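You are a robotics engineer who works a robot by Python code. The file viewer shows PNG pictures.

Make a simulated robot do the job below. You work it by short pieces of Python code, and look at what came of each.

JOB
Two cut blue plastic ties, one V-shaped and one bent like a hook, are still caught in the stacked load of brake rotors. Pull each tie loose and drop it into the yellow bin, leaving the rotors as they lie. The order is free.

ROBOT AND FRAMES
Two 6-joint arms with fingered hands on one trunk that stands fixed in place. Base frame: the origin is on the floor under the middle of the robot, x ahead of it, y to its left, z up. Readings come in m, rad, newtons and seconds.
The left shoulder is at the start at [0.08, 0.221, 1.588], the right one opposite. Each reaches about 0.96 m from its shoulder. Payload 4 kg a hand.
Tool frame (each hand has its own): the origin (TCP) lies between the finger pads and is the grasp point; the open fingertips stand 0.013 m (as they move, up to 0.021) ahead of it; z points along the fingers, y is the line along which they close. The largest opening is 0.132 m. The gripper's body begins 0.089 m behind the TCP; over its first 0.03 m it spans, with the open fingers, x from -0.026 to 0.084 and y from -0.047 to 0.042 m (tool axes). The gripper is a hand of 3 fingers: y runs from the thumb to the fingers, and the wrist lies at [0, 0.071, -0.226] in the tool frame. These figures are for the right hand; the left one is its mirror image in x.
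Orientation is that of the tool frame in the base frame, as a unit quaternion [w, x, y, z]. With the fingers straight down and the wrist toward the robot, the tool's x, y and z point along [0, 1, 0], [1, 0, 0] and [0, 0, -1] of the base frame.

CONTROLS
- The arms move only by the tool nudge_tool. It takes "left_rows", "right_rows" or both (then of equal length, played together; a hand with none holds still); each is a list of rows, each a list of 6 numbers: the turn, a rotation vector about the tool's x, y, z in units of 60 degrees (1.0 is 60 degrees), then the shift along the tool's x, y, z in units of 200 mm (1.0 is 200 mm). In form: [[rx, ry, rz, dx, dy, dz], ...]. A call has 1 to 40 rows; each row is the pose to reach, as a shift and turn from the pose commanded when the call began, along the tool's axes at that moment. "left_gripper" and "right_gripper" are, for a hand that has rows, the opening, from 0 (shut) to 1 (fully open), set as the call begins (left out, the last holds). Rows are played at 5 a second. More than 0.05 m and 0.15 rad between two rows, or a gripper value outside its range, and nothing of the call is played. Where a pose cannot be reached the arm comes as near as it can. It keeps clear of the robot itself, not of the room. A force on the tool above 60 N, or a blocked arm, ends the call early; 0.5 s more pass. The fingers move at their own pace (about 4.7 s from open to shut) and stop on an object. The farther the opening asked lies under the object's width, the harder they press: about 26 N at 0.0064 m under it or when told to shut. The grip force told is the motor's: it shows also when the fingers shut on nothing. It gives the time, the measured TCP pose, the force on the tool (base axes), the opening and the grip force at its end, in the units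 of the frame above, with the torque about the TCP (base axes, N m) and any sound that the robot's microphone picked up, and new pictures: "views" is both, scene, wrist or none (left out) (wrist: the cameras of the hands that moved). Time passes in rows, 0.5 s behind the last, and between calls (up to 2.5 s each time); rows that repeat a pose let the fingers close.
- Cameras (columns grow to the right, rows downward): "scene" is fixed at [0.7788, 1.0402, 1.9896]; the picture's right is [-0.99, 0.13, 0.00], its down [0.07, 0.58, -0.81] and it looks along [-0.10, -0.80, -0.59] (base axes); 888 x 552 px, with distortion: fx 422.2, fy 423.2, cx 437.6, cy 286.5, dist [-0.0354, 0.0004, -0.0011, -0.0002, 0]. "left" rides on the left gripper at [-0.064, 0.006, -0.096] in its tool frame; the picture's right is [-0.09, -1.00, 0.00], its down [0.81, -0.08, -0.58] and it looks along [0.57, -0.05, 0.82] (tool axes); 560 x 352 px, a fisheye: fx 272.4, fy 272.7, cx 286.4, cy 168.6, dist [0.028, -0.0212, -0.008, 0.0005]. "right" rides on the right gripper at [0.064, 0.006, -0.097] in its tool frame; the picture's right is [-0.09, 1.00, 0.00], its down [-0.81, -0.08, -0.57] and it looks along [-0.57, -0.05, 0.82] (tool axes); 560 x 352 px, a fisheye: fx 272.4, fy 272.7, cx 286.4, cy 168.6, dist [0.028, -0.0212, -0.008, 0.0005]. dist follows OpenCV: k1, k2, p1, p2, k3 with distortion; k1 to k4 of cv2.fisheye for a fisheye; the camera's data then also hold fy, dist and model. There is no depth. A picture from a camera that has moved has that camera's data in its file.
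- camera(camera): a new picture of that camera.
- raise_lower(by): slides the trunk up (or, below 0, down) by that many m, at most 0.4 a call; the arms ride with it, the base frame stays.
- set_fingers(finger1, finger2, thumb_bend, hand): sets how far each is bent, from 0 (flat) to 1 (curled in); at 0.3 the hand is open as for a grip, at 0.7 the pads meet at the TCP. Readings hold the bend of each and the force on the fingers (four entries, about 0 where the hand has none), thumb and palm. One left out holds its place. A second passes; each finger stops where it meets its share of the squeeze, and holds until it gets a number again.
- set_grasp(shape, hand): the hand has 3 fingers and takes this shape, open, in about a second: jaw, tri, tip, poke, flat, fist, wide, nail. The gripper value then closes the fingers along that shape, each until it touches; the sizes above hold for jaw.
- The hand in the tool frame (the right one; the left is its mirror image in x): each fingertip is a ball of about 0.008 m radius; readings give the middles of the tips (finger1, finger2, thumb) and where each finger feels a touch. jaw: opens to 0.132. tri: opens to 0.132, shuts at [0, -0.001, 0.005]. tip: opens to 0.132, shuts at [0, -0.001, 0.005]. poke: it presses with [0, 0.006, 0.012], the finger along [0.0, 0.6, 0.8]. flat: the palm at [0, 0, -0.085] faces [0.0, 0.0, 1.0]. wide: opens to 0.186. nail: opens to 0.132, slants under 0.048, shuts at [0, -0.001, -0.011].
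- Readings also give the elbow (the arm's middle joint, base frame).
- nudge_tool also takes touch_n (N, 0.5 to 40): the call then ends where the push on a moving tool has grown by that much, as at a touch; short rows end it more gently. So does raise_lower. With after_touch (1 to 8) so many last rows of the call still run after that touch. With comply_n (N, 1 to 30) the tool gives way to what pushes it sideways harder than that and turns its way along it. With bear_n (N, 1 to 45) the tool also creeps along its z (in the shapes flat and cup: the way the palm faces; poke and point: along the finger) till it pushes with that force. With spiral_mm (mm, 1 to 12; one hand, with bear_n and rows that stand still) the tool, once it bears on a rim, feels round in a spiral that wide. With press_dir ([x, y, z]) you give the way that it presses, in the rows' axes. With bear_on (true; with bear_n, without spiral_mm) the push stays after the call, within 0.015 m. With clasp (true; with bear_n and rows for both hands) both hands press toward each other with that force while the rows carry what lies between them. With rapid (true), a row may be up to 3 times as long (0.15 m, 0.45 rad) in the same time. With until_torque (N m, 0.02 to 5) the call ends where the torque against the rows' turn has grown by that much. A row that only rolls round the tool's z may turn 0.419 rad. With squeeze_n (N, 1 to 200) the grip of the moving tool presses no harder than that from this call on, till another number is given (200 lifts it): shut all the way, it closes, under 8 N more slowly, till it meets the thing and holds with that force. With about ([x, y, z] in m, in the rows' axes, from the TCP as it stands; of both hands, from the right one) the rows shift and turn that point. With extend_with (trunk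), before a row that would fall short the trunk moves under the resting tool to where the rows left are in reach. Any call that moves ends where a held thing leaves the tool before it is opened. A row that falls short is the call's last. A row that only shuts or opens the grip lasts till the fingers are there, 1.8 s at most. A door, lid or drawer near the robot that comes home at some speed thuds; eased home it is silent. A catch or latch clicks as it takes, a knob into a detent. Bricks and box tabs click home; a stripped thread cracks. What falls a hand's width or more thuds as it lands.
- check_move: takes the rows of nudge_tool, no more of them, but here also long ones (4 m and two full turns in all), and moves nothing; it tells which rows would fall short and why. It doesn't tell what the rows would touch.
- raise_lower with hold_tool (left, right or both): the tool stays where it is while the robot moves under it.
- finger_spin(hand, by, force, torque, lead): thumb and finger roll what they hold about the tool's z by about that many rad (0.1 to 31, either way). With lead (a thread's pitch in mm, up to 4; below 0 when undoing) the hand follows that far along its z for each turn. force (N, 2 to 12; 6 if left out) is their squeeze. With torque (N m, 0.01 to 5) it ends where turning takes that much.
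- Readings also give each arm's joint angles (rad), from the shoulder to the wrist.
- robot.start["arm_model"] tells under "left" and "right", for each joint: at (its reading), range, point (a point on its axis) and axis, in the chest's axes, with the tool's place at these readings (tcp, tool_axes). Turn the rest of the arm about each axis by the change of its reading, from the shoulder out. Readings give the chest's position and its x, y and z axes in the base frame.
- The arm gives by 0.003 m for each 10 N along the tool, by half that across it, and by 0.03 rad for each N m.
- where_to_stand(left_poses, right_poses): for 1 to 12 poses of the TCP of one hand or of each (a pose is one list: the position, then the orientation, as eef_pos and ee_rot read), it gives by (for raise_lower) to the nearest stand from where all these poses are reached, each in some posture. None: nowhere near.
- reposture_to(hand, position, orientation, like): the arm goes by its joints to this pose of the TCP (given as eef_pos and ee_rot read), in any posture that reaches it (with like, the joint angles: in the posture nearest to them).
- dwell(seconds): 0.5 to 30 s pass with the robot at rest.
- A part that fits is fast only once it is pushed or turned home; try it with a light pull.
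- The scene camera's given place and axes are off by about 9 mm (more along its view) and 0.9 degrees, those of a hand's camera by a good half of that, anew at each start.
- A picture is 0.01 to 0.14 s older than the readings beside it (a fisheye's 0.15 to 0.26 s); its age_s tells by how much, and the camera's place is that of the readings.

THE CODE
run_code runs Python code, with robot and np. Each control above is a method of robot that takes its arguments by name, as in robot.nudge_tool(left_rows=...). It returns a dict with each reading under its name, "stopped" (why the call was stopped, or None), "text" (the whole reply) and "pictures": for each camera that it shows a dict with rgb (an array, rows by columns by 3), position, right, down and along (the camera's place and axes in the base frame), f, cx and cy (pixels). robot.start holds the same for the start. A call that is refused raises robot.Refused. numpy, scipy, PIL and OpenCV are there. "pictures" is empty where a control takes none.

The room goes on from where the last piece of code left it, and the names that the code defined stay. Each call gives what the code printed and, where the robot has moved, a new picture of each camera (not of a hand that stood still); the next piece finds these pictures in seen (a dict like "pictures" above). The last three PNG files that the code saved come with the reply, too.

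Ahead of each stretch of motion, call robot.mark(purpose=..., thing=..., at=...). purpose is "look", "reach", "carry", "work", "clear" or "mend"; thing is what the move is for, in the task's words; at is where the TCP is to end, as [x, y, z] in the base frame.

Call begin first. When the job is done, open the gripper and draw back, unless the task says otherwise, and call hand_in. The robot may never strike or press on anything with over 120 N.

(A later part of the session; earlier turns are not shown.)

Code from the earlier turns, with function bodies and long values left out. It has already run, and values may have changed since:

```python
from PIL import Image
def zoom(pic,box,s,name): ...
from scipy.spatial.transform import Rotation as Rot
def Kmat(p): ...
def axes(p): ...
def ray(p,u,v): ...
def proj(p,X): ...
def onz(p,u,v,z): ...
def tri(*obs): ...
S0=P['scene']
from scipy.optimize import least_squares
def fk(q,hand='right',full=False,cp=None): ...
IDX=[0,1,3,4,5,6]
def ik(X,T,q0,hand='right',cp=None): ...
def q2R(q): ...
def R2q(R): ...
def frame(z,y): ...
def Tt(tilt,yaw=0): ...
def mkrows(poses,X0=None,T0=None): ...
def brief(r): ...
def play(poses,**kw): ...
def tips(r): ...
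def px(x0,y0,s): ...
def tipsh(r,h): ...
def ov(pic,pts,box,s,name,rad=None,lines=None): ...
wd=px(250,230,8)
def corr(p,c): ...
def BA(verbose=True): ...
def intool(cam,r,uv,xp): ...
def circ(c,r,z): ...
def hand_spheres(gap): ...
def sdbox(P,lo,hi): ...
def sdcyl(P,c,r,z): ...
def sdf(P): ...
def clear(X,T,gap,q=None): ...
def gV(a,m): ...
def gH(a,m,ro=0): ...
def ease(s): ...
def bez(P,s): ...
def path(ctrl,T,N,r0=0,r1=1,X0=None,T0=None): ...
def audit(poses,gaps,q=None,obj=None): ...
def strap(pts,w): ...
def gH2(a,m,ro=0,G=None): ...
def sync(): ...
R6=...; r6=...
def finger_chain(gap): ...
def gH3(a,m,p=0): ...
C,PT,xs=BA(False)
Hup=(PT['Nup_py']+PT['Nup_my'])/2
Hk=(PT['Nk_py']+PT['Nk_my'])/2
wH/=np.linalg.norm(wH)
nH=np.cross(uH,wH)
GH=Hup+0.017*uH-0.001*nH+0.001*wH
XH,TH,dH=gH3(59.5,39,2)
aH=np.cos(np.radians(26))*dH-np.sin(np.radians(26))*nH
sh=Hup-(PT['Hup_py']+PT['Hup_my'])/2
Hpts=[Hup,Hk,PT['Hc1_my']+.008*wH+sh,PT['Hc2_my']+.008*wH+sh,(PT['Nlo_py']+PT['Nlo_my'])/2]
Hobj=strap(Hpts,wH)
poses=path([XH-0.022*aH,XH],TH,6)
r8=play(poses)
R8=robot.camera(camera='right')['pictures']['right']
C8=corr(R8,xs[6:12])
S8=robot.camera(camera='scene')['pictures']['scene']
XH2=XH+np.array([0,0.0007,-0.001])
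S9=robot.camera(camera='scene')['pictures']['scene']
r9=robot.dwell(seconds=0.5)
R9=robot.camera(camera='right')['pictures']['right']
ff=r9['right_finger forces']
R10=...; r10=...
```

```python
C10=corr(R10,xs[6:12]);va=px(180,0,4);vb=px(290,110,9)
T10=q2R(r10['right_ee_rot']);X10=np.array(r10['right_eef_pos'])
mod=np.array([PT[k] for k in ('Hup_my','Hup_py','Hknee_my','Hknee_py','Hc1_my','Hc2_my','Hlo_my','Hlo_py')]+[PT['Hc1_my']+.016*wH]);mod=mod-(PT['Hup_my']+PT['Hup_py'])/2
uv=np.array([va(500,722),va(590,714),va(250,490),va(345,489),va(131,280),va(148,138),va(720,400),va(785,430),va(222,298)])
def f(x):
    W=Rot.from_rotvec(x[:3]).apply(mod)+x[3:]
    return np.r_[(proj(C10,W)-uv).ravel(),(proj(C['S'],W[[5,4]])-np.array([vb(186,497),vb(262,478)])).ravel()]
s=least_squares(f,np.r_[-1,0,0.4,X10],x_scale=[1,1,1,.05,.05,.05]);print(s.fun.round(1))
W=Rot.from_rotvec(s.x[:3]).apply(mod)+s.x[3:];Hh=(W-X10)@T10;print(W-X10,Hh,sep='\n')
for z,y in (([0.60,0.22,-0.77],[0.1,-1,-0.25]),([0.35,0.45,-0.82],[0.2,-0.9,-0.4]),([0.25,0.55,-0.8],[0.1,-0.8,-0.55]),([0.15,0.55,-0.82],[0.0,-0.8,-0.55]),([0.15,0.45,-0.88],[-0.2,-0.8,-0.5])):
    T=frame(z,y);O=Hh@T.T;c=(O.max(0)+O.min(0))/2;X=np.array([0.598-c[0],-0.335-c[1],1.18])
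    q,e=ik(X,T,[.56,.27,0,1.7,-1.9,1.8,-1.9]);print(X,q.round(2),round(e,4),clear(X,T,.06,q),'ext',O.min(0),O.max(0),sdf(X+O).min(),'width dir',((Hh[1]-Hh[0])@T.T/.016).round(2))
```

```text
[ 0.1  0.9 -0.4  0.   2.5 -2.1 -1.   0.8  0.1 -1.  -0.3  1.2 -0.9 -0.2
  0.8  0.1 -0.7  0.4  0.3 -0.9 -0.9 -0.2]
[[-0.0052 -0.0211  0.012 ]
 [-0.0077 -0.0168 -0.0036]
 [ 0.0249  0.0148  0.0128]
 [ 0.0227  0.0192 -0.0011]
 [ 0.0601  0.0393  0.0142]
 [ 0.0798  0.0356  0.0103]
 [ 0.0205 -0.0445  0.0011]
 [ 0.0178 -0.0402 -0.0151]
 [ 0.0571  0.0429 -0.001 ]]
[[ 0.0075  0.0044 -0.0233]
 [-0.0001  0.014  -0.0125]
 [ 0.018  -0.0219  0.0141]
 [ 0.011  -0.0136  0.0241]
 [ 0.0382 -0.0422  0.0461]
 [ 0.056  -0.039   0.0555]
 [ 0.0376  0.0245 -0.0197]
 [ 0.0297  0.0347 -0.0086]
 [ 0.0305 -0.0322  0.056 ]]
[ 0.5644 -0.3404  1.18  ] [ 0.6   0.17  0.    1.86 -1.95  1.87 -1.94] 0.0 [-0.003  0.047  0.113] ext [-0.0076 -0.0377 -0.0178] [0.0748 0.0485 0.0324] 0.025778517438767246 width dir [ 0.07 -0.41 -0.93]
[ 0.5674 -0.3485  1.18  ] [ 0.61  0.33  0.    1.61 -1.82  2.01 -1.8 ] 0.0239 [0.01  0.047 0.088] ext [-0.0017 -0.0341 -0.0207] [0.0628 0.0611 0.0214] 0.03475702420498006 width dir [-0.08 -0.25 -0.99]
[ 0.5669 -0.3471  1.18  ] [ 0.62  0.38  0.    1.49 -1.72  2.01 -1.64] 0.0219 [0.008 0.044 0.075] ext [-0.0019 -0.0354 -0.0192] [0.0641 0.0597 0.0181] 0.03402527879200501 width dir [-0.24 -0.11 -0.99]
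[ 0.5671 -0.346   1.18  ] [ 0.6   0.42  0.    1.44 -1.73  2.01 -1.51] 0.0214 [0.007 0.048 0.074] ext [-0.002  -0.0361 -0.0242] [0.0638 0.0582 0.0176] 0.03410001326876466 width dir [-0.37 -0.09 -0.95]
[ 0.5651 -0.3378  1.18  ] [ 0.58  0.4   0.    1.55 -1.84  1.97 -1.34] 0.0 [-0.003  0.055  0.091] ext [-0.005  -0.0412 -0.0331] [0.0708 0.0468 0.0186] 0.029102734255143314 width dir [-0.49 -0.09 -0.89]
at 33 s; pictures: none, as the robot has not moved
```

```python
from scipy.optimize import minimize
CP=np.array(robot.start['chest position']);CP=CP+np.array(r6['right_eef_pos'])-fk(np.array(r6['right_joint angles']))[0]
def cost(v,show=False):
    q=np.zeros(7);q[IDX]=v;X,T=fk(q);O=X+Hh@T.T
    cl=min(clear(X-[.002,0,0],T,.06,q).min(),clear(X-[.002,0,0],T,.0).min(),sdf(O-[.002,0,0]).min())
    com=O.mean(0)
    if show: print(X,T.T.round(2),q.round(2),cl,O.min(0),O.max(0),Rot.from_matrix(T@TH.T).magnitude());return X,T
    return -min(cl,.028)+max(0,O[:,2].max()-1.187)+max(0,v[4]-1.94)+0.2*abs(com[1]+.335)+0.006*Rot.from_matrix(T@TH.T).magnitude()+0.05*abs(com[0]-.6)
v=np.array([.58,.4,1.55,-1.84,1.93,-1.4])
for _ in range(3): v=minimize(cost,v,method='Nelder-Mead',options=dict(maxfev=1500)).x
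XB2,TB2=cost(v,True)
sync()
poses=path([[0.68,-0.25,1.61],[0.50,-0.34,1.68],[0.555,-0.34,1.44],XB2],TB2,26,0.05,0.9)
audit(poses,0.0)
print([float(round(sdf(X+Hh@T.T).min(),3)) for X,T in poses])
print(robot.check_move(right_rows=mkrows(poses))['text'])
```

```text
[ 0.5844 -0.3421  1.1654] [[ 0.97 -0.26  0.02]
 [-0.21 -0.84 -0.5 ]
 [ 0.15  0.48 -0.87]] [ 0.57  0.46  0.    1.4  -1.84  1.94 -1.41] 0.012 [ 0.5794 -0.383   1.1337] [ 0.655  -0.2945  1.1836] 0.4711799162995308
[ 0.868 -0.123  1.586] [ 0.14  1.26  0.    0.89 -1.71  1.28 -1.21] 0.0 [0.084 0.117 0.073] 
[ 0.852 -0.134  1.589] [ 0.16  1.22  0.    1.   -1.71  1.3  -1.14] 0.0 [0.087 0.119 0.075] 
[ 0.833 -0.146  1.591] [ 0.18  1.18  0.    1.1  -1.72  1.34 -1.08] 0.0 [0.093 0.124 0.081] 
[ 0.812 -0.16   1.595] [ 0.21  1.15  0.    1.19 -1.73  1.39 -1.01] 0.0 [0.092 0.131 0.09 ] 
[ 0.789 -0.174  1.598] [ 0.24  1.13  0.    1.28 -1.72  1.43 -0.94] 0.0 [0.088 0.134 0.102] 
[ 0.764 -0.19   1.602] [ 0.27  1.1   0.    1.36 -1.71  1.48 -0.87] 0.0 [0.086 0.14  0.115] 
[ 0.737 -0.207  1.605] [ 0.31  1.08  0.    1.44 -1.69  1.53 -0.8 ] 0.0 [0.089 0.145 0.131] 
[ 0.709 -0.224  1.607] [ 0.35  1.07  0.    1.52 -1.66  1.58 -0.74] 0.0 [0.092 0.154 0.147] 
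[ 0.68  -0.243  1.607] [ 0.4   1.05  0.    1.59 -1.62  1.63 -0.68] 0.0 [0.098 0.164 0.164] 
[ 0.65  -0.261  1.603] [ 0.45  1.02  0.    1.66 -1.57  1.68 -0.62] 0.0 [0.103 0.169 0.18 ] 
[ 0.621 -0.28   1.593] [ 0.5   0.99  0.    1.72 -1.52  1.73 -0.58] 0.0 [0.11  0.167 0.195] 
[ 0.596 -0.298  1.574] [ 0.55  0.94  0.    1.78 -1.47  1.77 -0.56] 0.0 [0.115 0.16  0.204] 
[ 0.577 -0.312  1.545] [ 0.59  0.88  0.    1.82 -1.44  1.82 -0.58] 0.0 [0.117 0.145 0.2  ] 
[ 0.566 -0.322  1.511] [ 0.61  0.82  0.    1.84 -1.44  1.86 -0.61] 0.0 [0.12  0.126 0.197] 
[ 0.561 -0.329  1.476] [ 0.62  0.75  0.    1.84 -1.45  1.89 -0.67] 0.0 [0.125 0.106 0.189] 
[ 0.559 -0.333  1.44 ] [ 0.62  0.69  0.    1.83 -1.48  1.93 -0.73] 0.0 [0.127 0.091 0.173] 
[ 0.56  -0.336  1.404] [ 0.62  0.64  0.    1.8  -1.51  1.95 -0.81] 0.0 [0.126 0.083 0.159] 
[ 0.562 -0.338  1.37 ] [ 0.61  0.6   0.    1.77 -1.56  1.97 -0.88] 0.0 [0.124 0.078 0.148] 
[ 0.565 -0.339  1.337] [ 0.6   0.56  0.    1.73 -1.6   1.99 -0.96] 0.0 [0.121 0.073 0.14 ] 
[ 0.568 -0.34   1.306] [ 0.6   0.53  0.    1.68 -1.65  2.   -1.04] 0.0 [0.104 0.068 0.133] 
[ 0.572 -0.341  1.276] [ 0.59  0.51  0.    1.64 -1.7   2.   -1.11] 0.0 [0.077 0.063 0.126] 
[ 0.575 -0.341  1.249] [ 0.58  0.5   0.    1.58 -1.74  2.   -1.18] 0.0 [0.054 0.058 0.119] 
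[ 0.578 -0.342  1.224] [ 0.57  0.48  0.    1.53 -1.78  1.98 -1.25] 0.0 [0.035 0.055 0.116] 
[ 0.58  -0.342  1.201] [ 0.57  0.47  0.    1.49 -1.8   1.97 -1.31] 0.0 [0.024 0.052 0.102] 
[ 0.583 -0.342  1.182] [ 0.57  0.46  0.    1.44 -1.83  1.95 -1.37] 0.0 [0.017 0.05  0.087] 
[ 0.584 -0.342  1.165] [ 0.57  0.46  0.    1.4  -1.84  1.94 -1.41] 0.0 [0.017 0.039 0.073] 
[0.094, 0.097, 0.1, 0.104, 0.113, 0.106, 0.1, 0.1, 0.101, 0.097, 0.091, 0.08, 0.067, 0.063, 0.069, 0.071, 0.071, 0.069, 0.067, 0.065, 0.052, 0.039, 0.019, 0.014, 0.012, 0.01]
every row is in reach
right fingertips at the last pose, as now bent (base frame): [[0.598, -0.346, 1.162], [0.575, -0.338, 1.163], [0.587, -0.339, 1.167]]
at 33 s; pictures: scene
```

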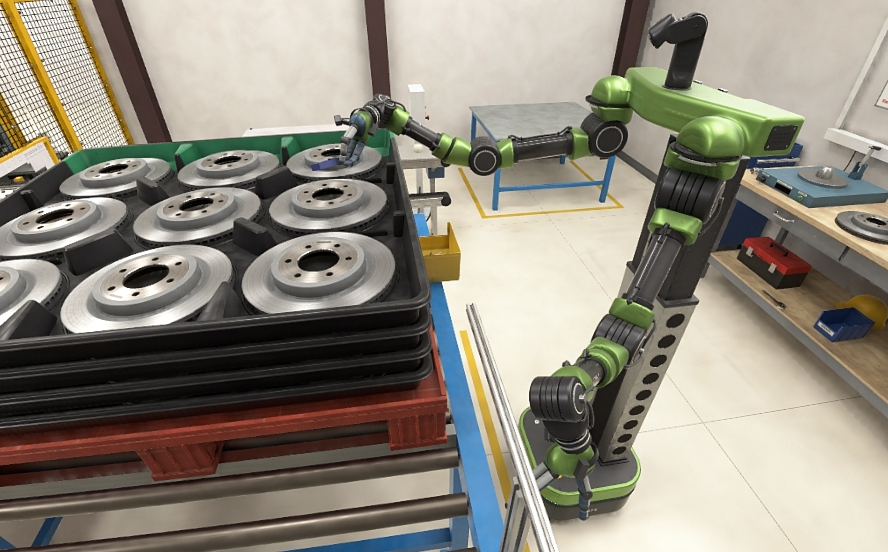

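```python
C6=corr(R6,xs[6:12]);u2=px(0,0,2)
for a,b in (((242,110),(115,205)),((1030,32),(1050,138)),((1050,640),(1090,710)),((235,560),(138,797))):
    print(tri((C6,*u2(*a)),(C['R1'],*wd(*b))),onz(C6,*u2(*a),1.189))
print(onz(C6,*u2(640,10),1.189),onz(C6,*u2(620,660),1.189),PT['bin1'],PT['bin2'])
XB2=np.array([0.583,-0.322,1.172])
TB2=frame([0.17,0.48,-0.86],[-0.19,-0.85,-0.5])
poses=path([[0.69,-0.23,1.605],[0.52,-0.31,1.66],[0.57,-0.315,1.44],XB2],TB2,26,0.1,1.0)
audit(poses[12:],0.0,q=np.array([.59,.88,0,1.82,-1.44,1.82,-.58]))
print([float(round(sdf(X+Hh@T.T).min(),3)) for X,T in poses],clear(XB2,TB2,.06))
print(robot.check_move(right_rows=mkrows(poses))['text'])
```

```text
(array([ 0.675 , -0.2344,  1.1877]), [0.0006652212182489263, 0.0006652212182486953]) [ 0.6746 -0.2365  1.189 ]
(array([ 0.6733, -0.4655,  1.1894]), [0.0004990022442109311, 0.0004990022442110999]) [ 0.6738 -0.4653  1.189 ]
(array([ 0.5295, -0.4645,  1.1933]), [0.0007168139727235827, 0.0007168139727237275]) [ 0.5274 -0.4684  1.189 ]
(array([ 0.5255, -0.2323,  1.1842]), [0.0008008677873755002, 0.0008008677873754584]) [ 0.5293 -0.2384  1.189 ]
[ 0.6758 -0.3657  1.189 ] [ 0.5274 -0.3613  1.189 ] [ 0.5254 -0.2332  1.1892] [ 0.5287 -0.4647  1.1908]
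[ 0.589 -0.289  1.533] [ 0.55  0.83  0.    1.86 -1.48  1.76 -0.62] 0.0 [0.102 0.13  0.19 ] 
[ 0.578 -0.298  1.501] [ 0.57  0.76  0.    1.87 -1.47  1.8  -0.66] 0.0 [0.107 0.112 0.189] 
[ 0.573 -0.305  1.467] [ 0.58  0.7   0.    1.87 -1.48  1.83 -0.72] 0.0 [0.112 0.095 0.177] 
[ 0.571 -0.309  1.433] [ 0.58  0.65  0.    1.86 -1.5   1.86 -0.78] 0.0 [0.115 0.083 0.165] 
[ 0.57  -0.312  1.399] [ 0.58  0.6   0.    1.84 -1.53  1.89 -0.85] 0.0 [0.115 0.078 0.155] 
[ 0.571 -0.315  1.367] [ 0.58  0.56  0.    1.81 -1.56  1.91 -0.92] 0.0 [0.114 0.075 0.147] 
[ 0.573 -0.317  1.335] [ 0.58  0.52  0.    1.77 -1.6   1.92 -1.  ] 0.0 [0.113 0.072 0.142] 
[ 0.575 -0.318  1.306] [ 0.57  0.49  0.    1.73 -1.63  1.93 -1.07] 0.0 [0.105 0.068 0.137] 
[ 0.576 -0.319  1.278] [ 0.56  0.47  0.    1.68 -1.67  1.94 -1.13] 0.0 [0.079 0.064 0.132] 
[ 0.578 -0.32   1.251] [ 0.56  0.45  0.    1.64 -1.71  1.94 -1.2 ] 0.0 [0.056 0.061 0.127] 
[ 0.58  -0.321  1.228] [ 0.55  0.44  0.    1.59 -1.74  1.94 -1.26] 0.0 [0.038 0.058 0.117] 
[ 0.581 -0.321  1.206] [ 0.55  0.43  0.    1.55 -1.78  1.93 -1.31] 0.0 [0.026 0.055 0.103] 
[ 0.582 -0.322  1.188] [ 0.54  0.42  0.    1.51 -1.8   1.93 -1.36] 0.0 [0.018 0.053 0.088] 
[ 0.583 -0.322  1.172] [ 0.54  0.42  0.    1.47 -1.83  1.92 -1.4 ] 0.0 [0.016 0.047 0.076] 
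[0.094, 0.096, 0.098, 0.102, 0.111, 0.104, 0.096, 0.094, 0.093, 0.091, 0.081, 0.068, 0.052, 0.05, 0.056, 0.058, 0.059, 0.059, 0.058, 0.057, 0.052, 0.036, 0.022, 0.012, 0.012, 0.011] [0.012 0.047]
every row is in reach
right fingertips at the last pose, as now bent (base frame): [[0.597, -0.326, 1.169], [0.574, -0.318, 1.17], [0.586, -0.319, 1.174]]
at 33 s; pictures: scene
```

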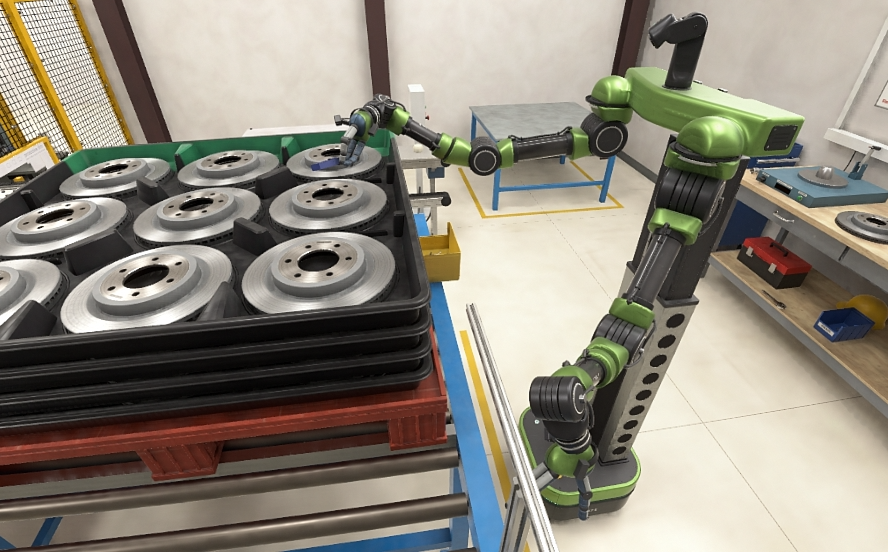

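```python
XB2=np.array([0.586,-0.324,1.174])
poses=path([[0.69,-0.23,1.605],[0.52,-0.31,1.66],[0.573,-0.317,1.44],XB2],TB2,26,0.1,1.0)
robot.mark(purpose='carry',thing='hook-shaped tie to the yellow bin',at=list(XB2))
r11=play(poses);brief(r11);print(r11.get('right_touch'))
R11=robot.camera(camera='right')['pictures']['right'];zoom(R11,(0,0,560,352),2,'a.png')
S11=robot.camera(camera='scene')['pictures']['scene'];zoom(S11,(390,160,520,300),7,'b.png')
```

```text
t 38.8
stopped None
right_eef_pos [0.5859, -0.3237, 1.1725]
right_ee_rot [-0.259, 0.957, -0.114, 0.062]
right_ft_force [0.0, 0.3, 0.1]
right_wrist_torque [-0.02, -0.03, -0.02]
right_finger_gap 0.001
right_grip_force 25.7
right_shape jaw
right_bend [0.72, 0.74, 0.77]
right_finger forces [12.6, 0.1, 0.1, 0.0, 19.8, 0.1]
right_fingertips [[0.0121, 0.0025, 0.0026], [-0.0119, -0.0005, 0.0025], [-0.0001, -0.0026, 0.0001]]
right_joint angles [0.543, 0.422, 0.0, 1.468, -1.82, 1.92, -1.408]
right_elbow [0.24, -0.3198, 1.2601]
chest position [0.0042, 0.0008, 1.5883]
[[0.0069, 0.0008, 0.0029], None, [0.0007, -0.0004, 0.0021]]
at 39 s; pictures: scene, right, a.png, b.png
```

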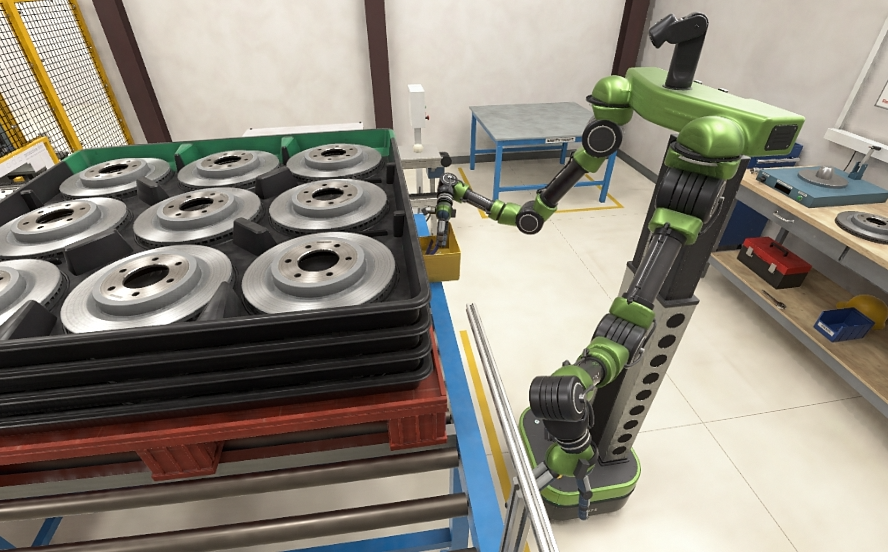

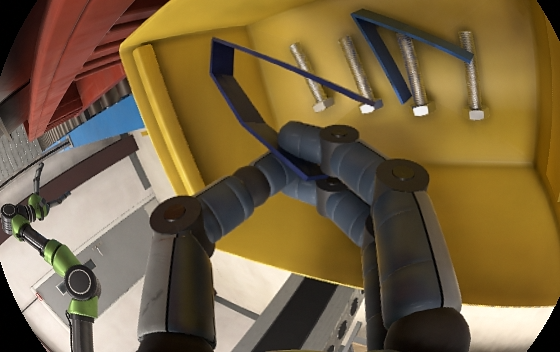

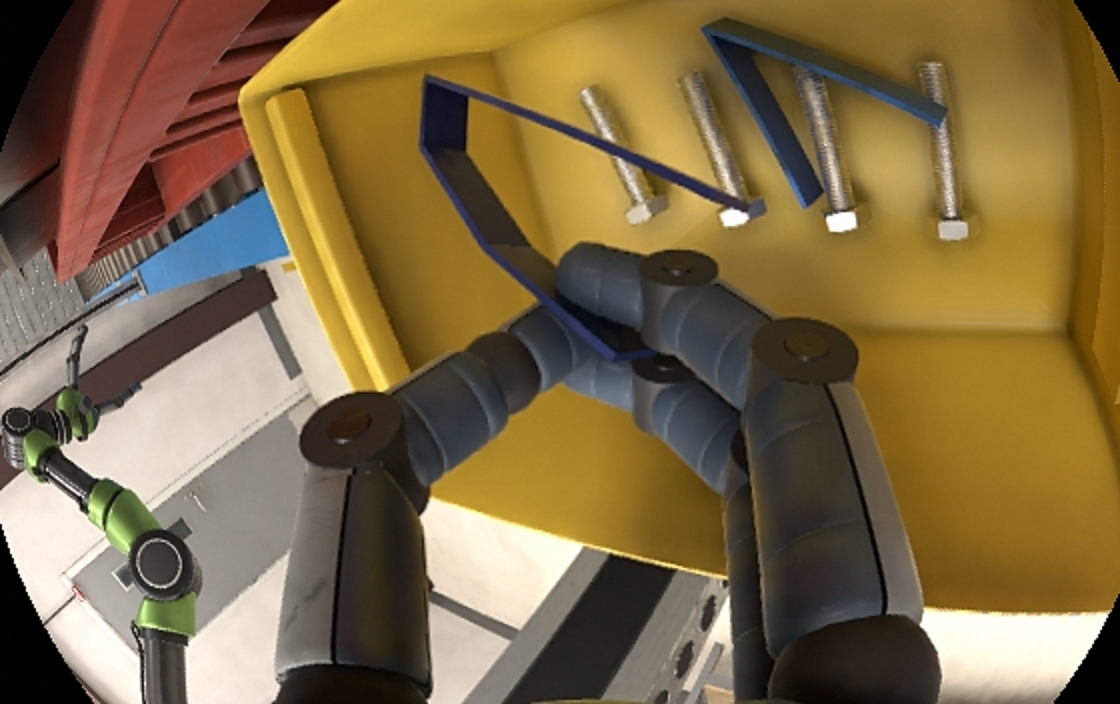

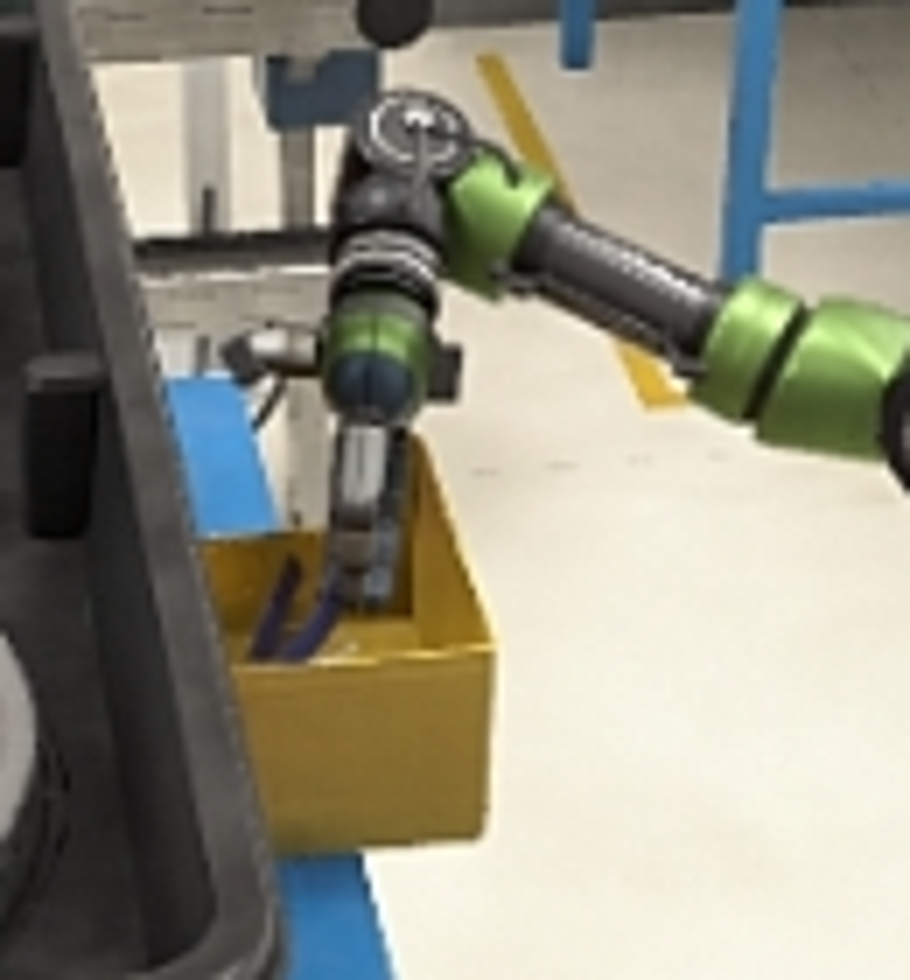

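```python
robot.mark(purpose='clear',thing='hook-shaped tie',at=list(XB2))
r12=play([(XB2,TB2)],right_gripper=0.4);brief(r12);print([l for l in r12['text'].split('\n') if 'sound' in l or 'heard' in l])
R12=robot.camera(camera='right')['pictures']['right'];zoom(R12,(0,0,560,352),2,'a.png')
XE=np.array([0.565,-0.32,1.35]);TE=frame([0.55,0.25,-0.80],[0,-0.95,-0.3])
poses=path([XB2+[0,0,0.11],XE],TE,10,0.25,1.0)
audit(poses,np.minimum(.132,0.053+0.012*np.arange(1,11)))
```

```text
t 39.8
stopped None
right_eef_pos [0.5861, -0.3232, 1.1727]
right_ee_rot [-0.259, 0.957, -0.114, 0.062]
right_ft_force [0.5, 0.6, -0.3]
right_wrist_torque [-0.02, 0.01, 0.01]
right_finger_gap 0.0531
right_grip_force 0.1
right_shape jaw
right_bend [0.54, 0.54, 0.53]
right_finger forces [0.1, 0.0, 0.1, 0.0, 0.0, 0.0]
right_fingertips [[0.0121, 0.0338, 0.0044], [-0.0119, 0.0335, 0.0051], [0.0, -0.036, 0.0039]]
right_joint angles [0.543, 0.422, 0.0, 1.468, -1.82, 1.92, -1.407]
right_elbow [0.2421, -0.3176, 1.2615]
chest position [0.0041, 0.0008, 1.5883]
[]
[ 0.586 -0.324  1.185] [ 0.54  0.44  0.    1.48 -1.82  1.93 -1.37] 0.0 [0.017 0.049 0.087] 
[ 0.586 -0.324  1.201] [ 0.54  0.45  0.    1.51 -1.8   1.94 -1.33] 0.0 [0.02  0.049 0.099] 
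[ 0.585 -0.324  1.22 ] [ 0.54  0.46  0.    1.55 -1.78  1.95 -1.28] 0.0 [0.025 0.05  0.112] 
[ 0.584 -0.324  1.241] [ 0.54  0.45  0.    1.65 -1.78  1.95 -1.28] 0.0 [0.032 0.058 0.125] 
[ 0.582 -0.323  1.263] [ 0.54  0.44  0.    1.74 -1.78  1.95 -1.28] 0.0 [0.045 0.067 0.139] 
[ 0.579 -0.323  1.285] [ 0.55  0.43  0.    1.83 -1.78  1.95 -1.29] 0.0 [0.061 0.078 0.153] 
[ 0.576 -0.322  1.305] [ 0.55  0.42  0.    1.91 -1.79  1.95 -1.3 ] 0.0 [0.079 0.089 0.168] 
[ 0.572 -0.321  1.324] [ 0.55  0.42  0.    1.98 -1.79  1.96 -1.3 ] 0.0 [0.098 0.1   0.182] 
[ 0.568 -0.321  1.339] [ 0.55  0.42  0.    2.04 -1.79  1.96 -1.31] 0.0 [0.113 0.11  0.195] 
[ 0.565 -0.32   1.35 ] [ 0.56  0.42  0.    2.08 -1.79  1.96 -1.32] 0.0 [0.119 0.118 0.203]
at 40 s; pictures: scene, right, a.png
```

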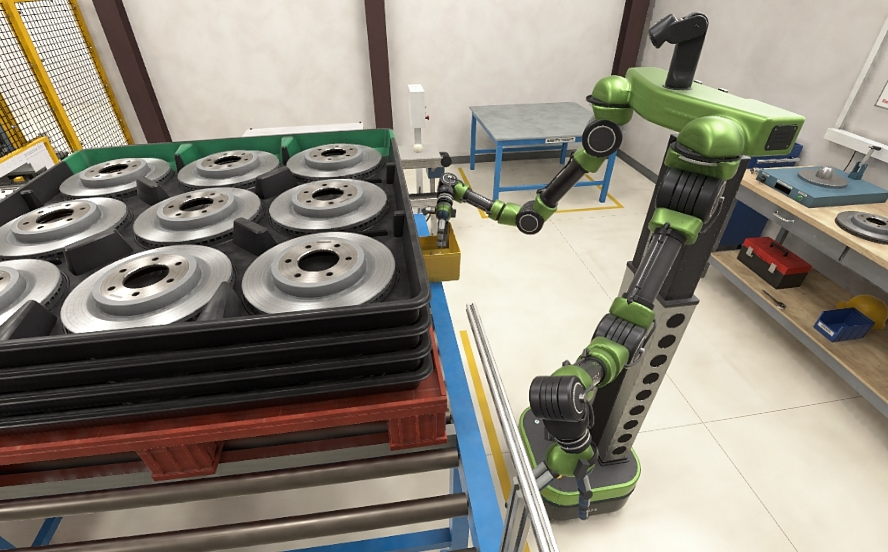

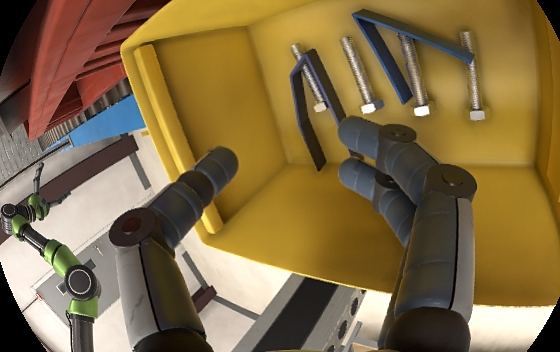

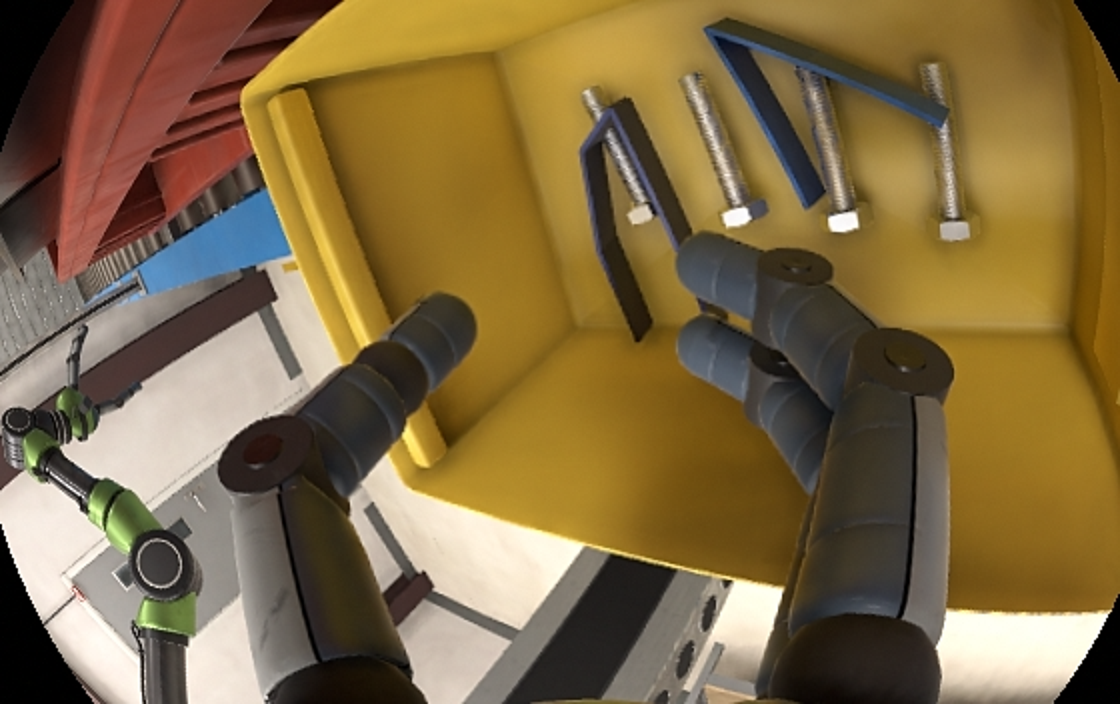

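```python
robot.mark(purpose='clear',thing='yellow bin',at=list(XE))
r13=play(path([XB2+[0,0,0.11],XE],TE,11,0.25,1.0),right_gripper=1.0);brief(r13)
R13=robot.camera(camera='right')['pictures']['right'];zoom(R13,(0,0,560,352),2,'a.png')
S13=robot.camera(camera='scene')['pictures']['scene']
Image.fromarray(np.vstack([S0['rgb'][120:350,0:480],S13['rgb'][120:350,0:480]])).resize((1200,1150),Image.BICUBIC).save('b.png')
```

```text
t 42.8
stopped None
right_eef_pos [0.5649, -0.3185, 1.3498]
right_ee_rot [-0.143, 0.947, -0.045, 0.284]
right_ft_force [-0.6, -0.7, -0.8]
right_wrist_torque [-0.02, 0.02, 0.03]
right_finger_gap 0.1317
right_grip_force 0.1
right_shape jaw
right_bend [0.29, 0.3, 0.3]
right_finger forces [0.0, 0.0, 0.1, 0.0, 0.0, 0.0]
right_fingertips [[0.012, 0.0749, 0.0059], [-0.0116, 0.0738, 0.0051], [0.0002, -0.0747, 0.0039]]
right_joint angles [0.557, 0.412, 0.0, 2.086, -1.789, 1.953, -1.319]
right_elbow [0.2375, -0.3195, 1.2599]
chest position [0.004, 0.0009, 1.5883]
at 43 s; pictures: scene, right, a.png, b.png
```

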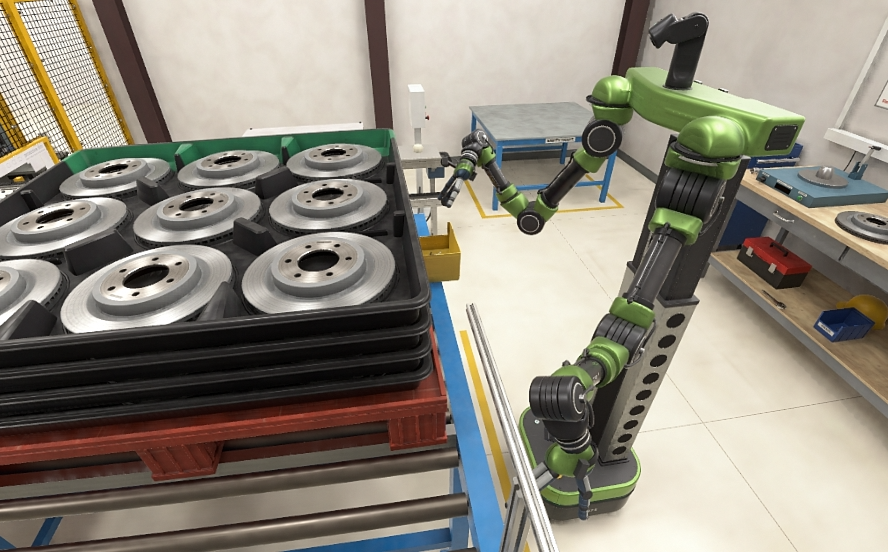

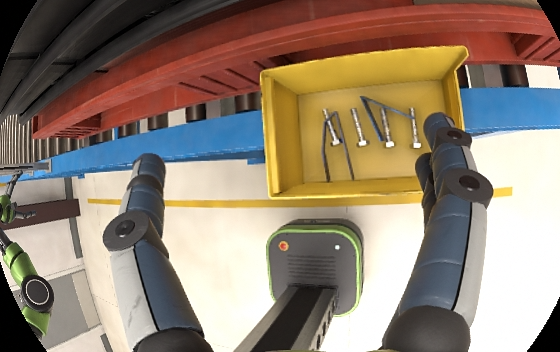

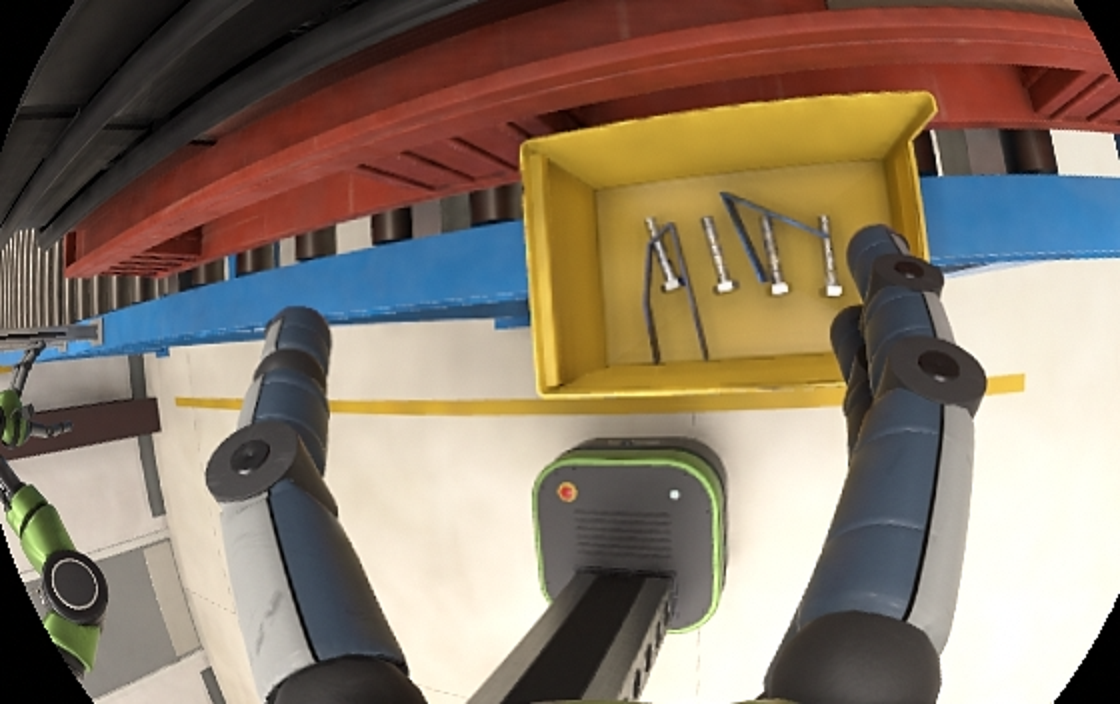

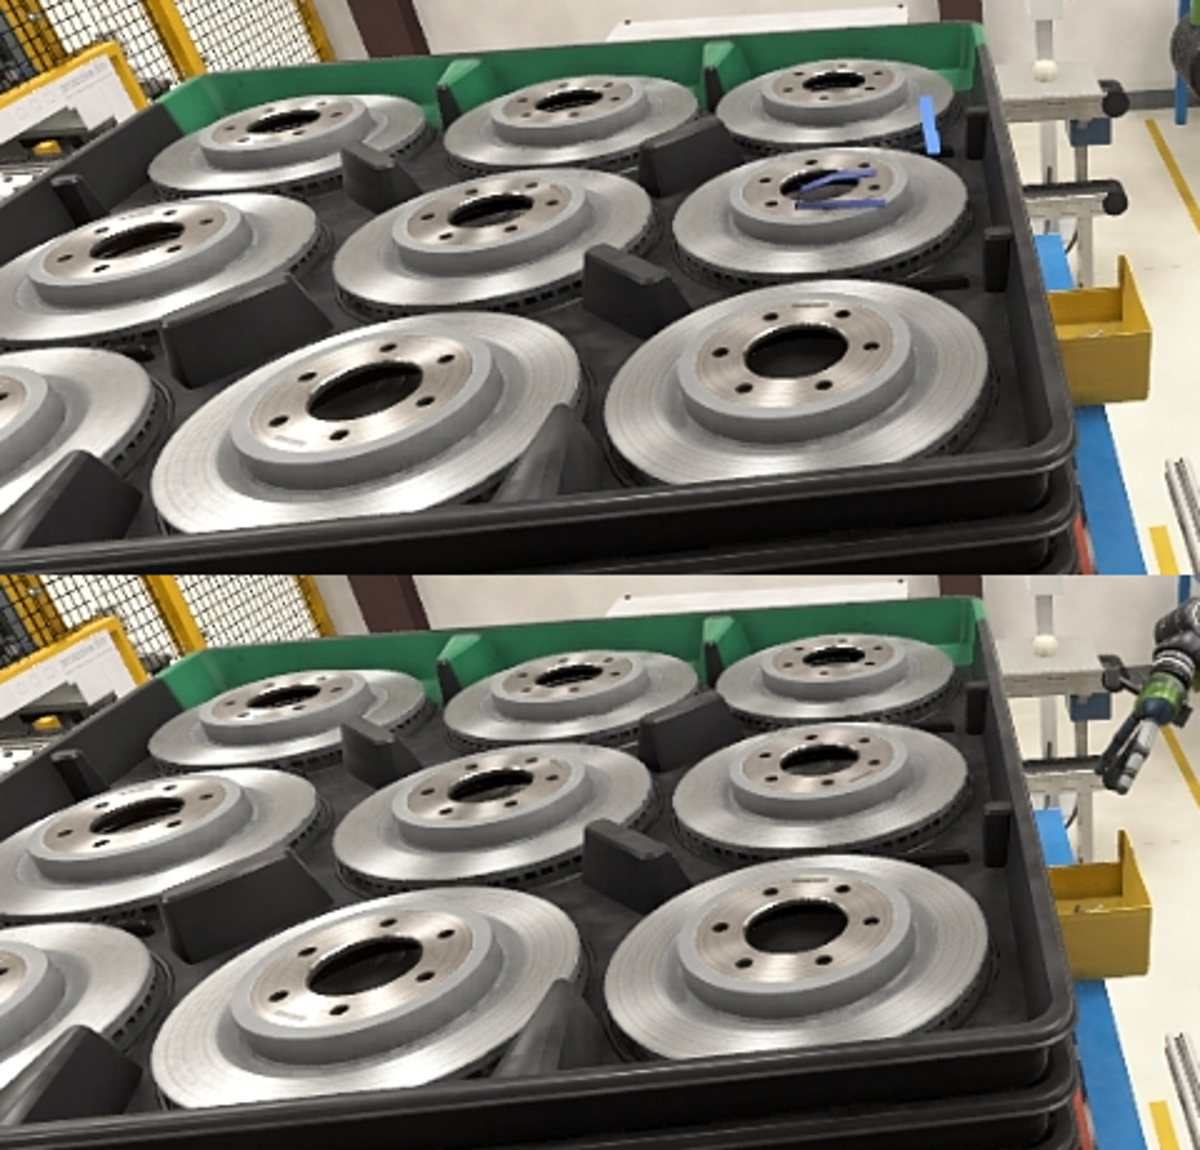

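Request:
hand_in()

```text
Handed in.
```

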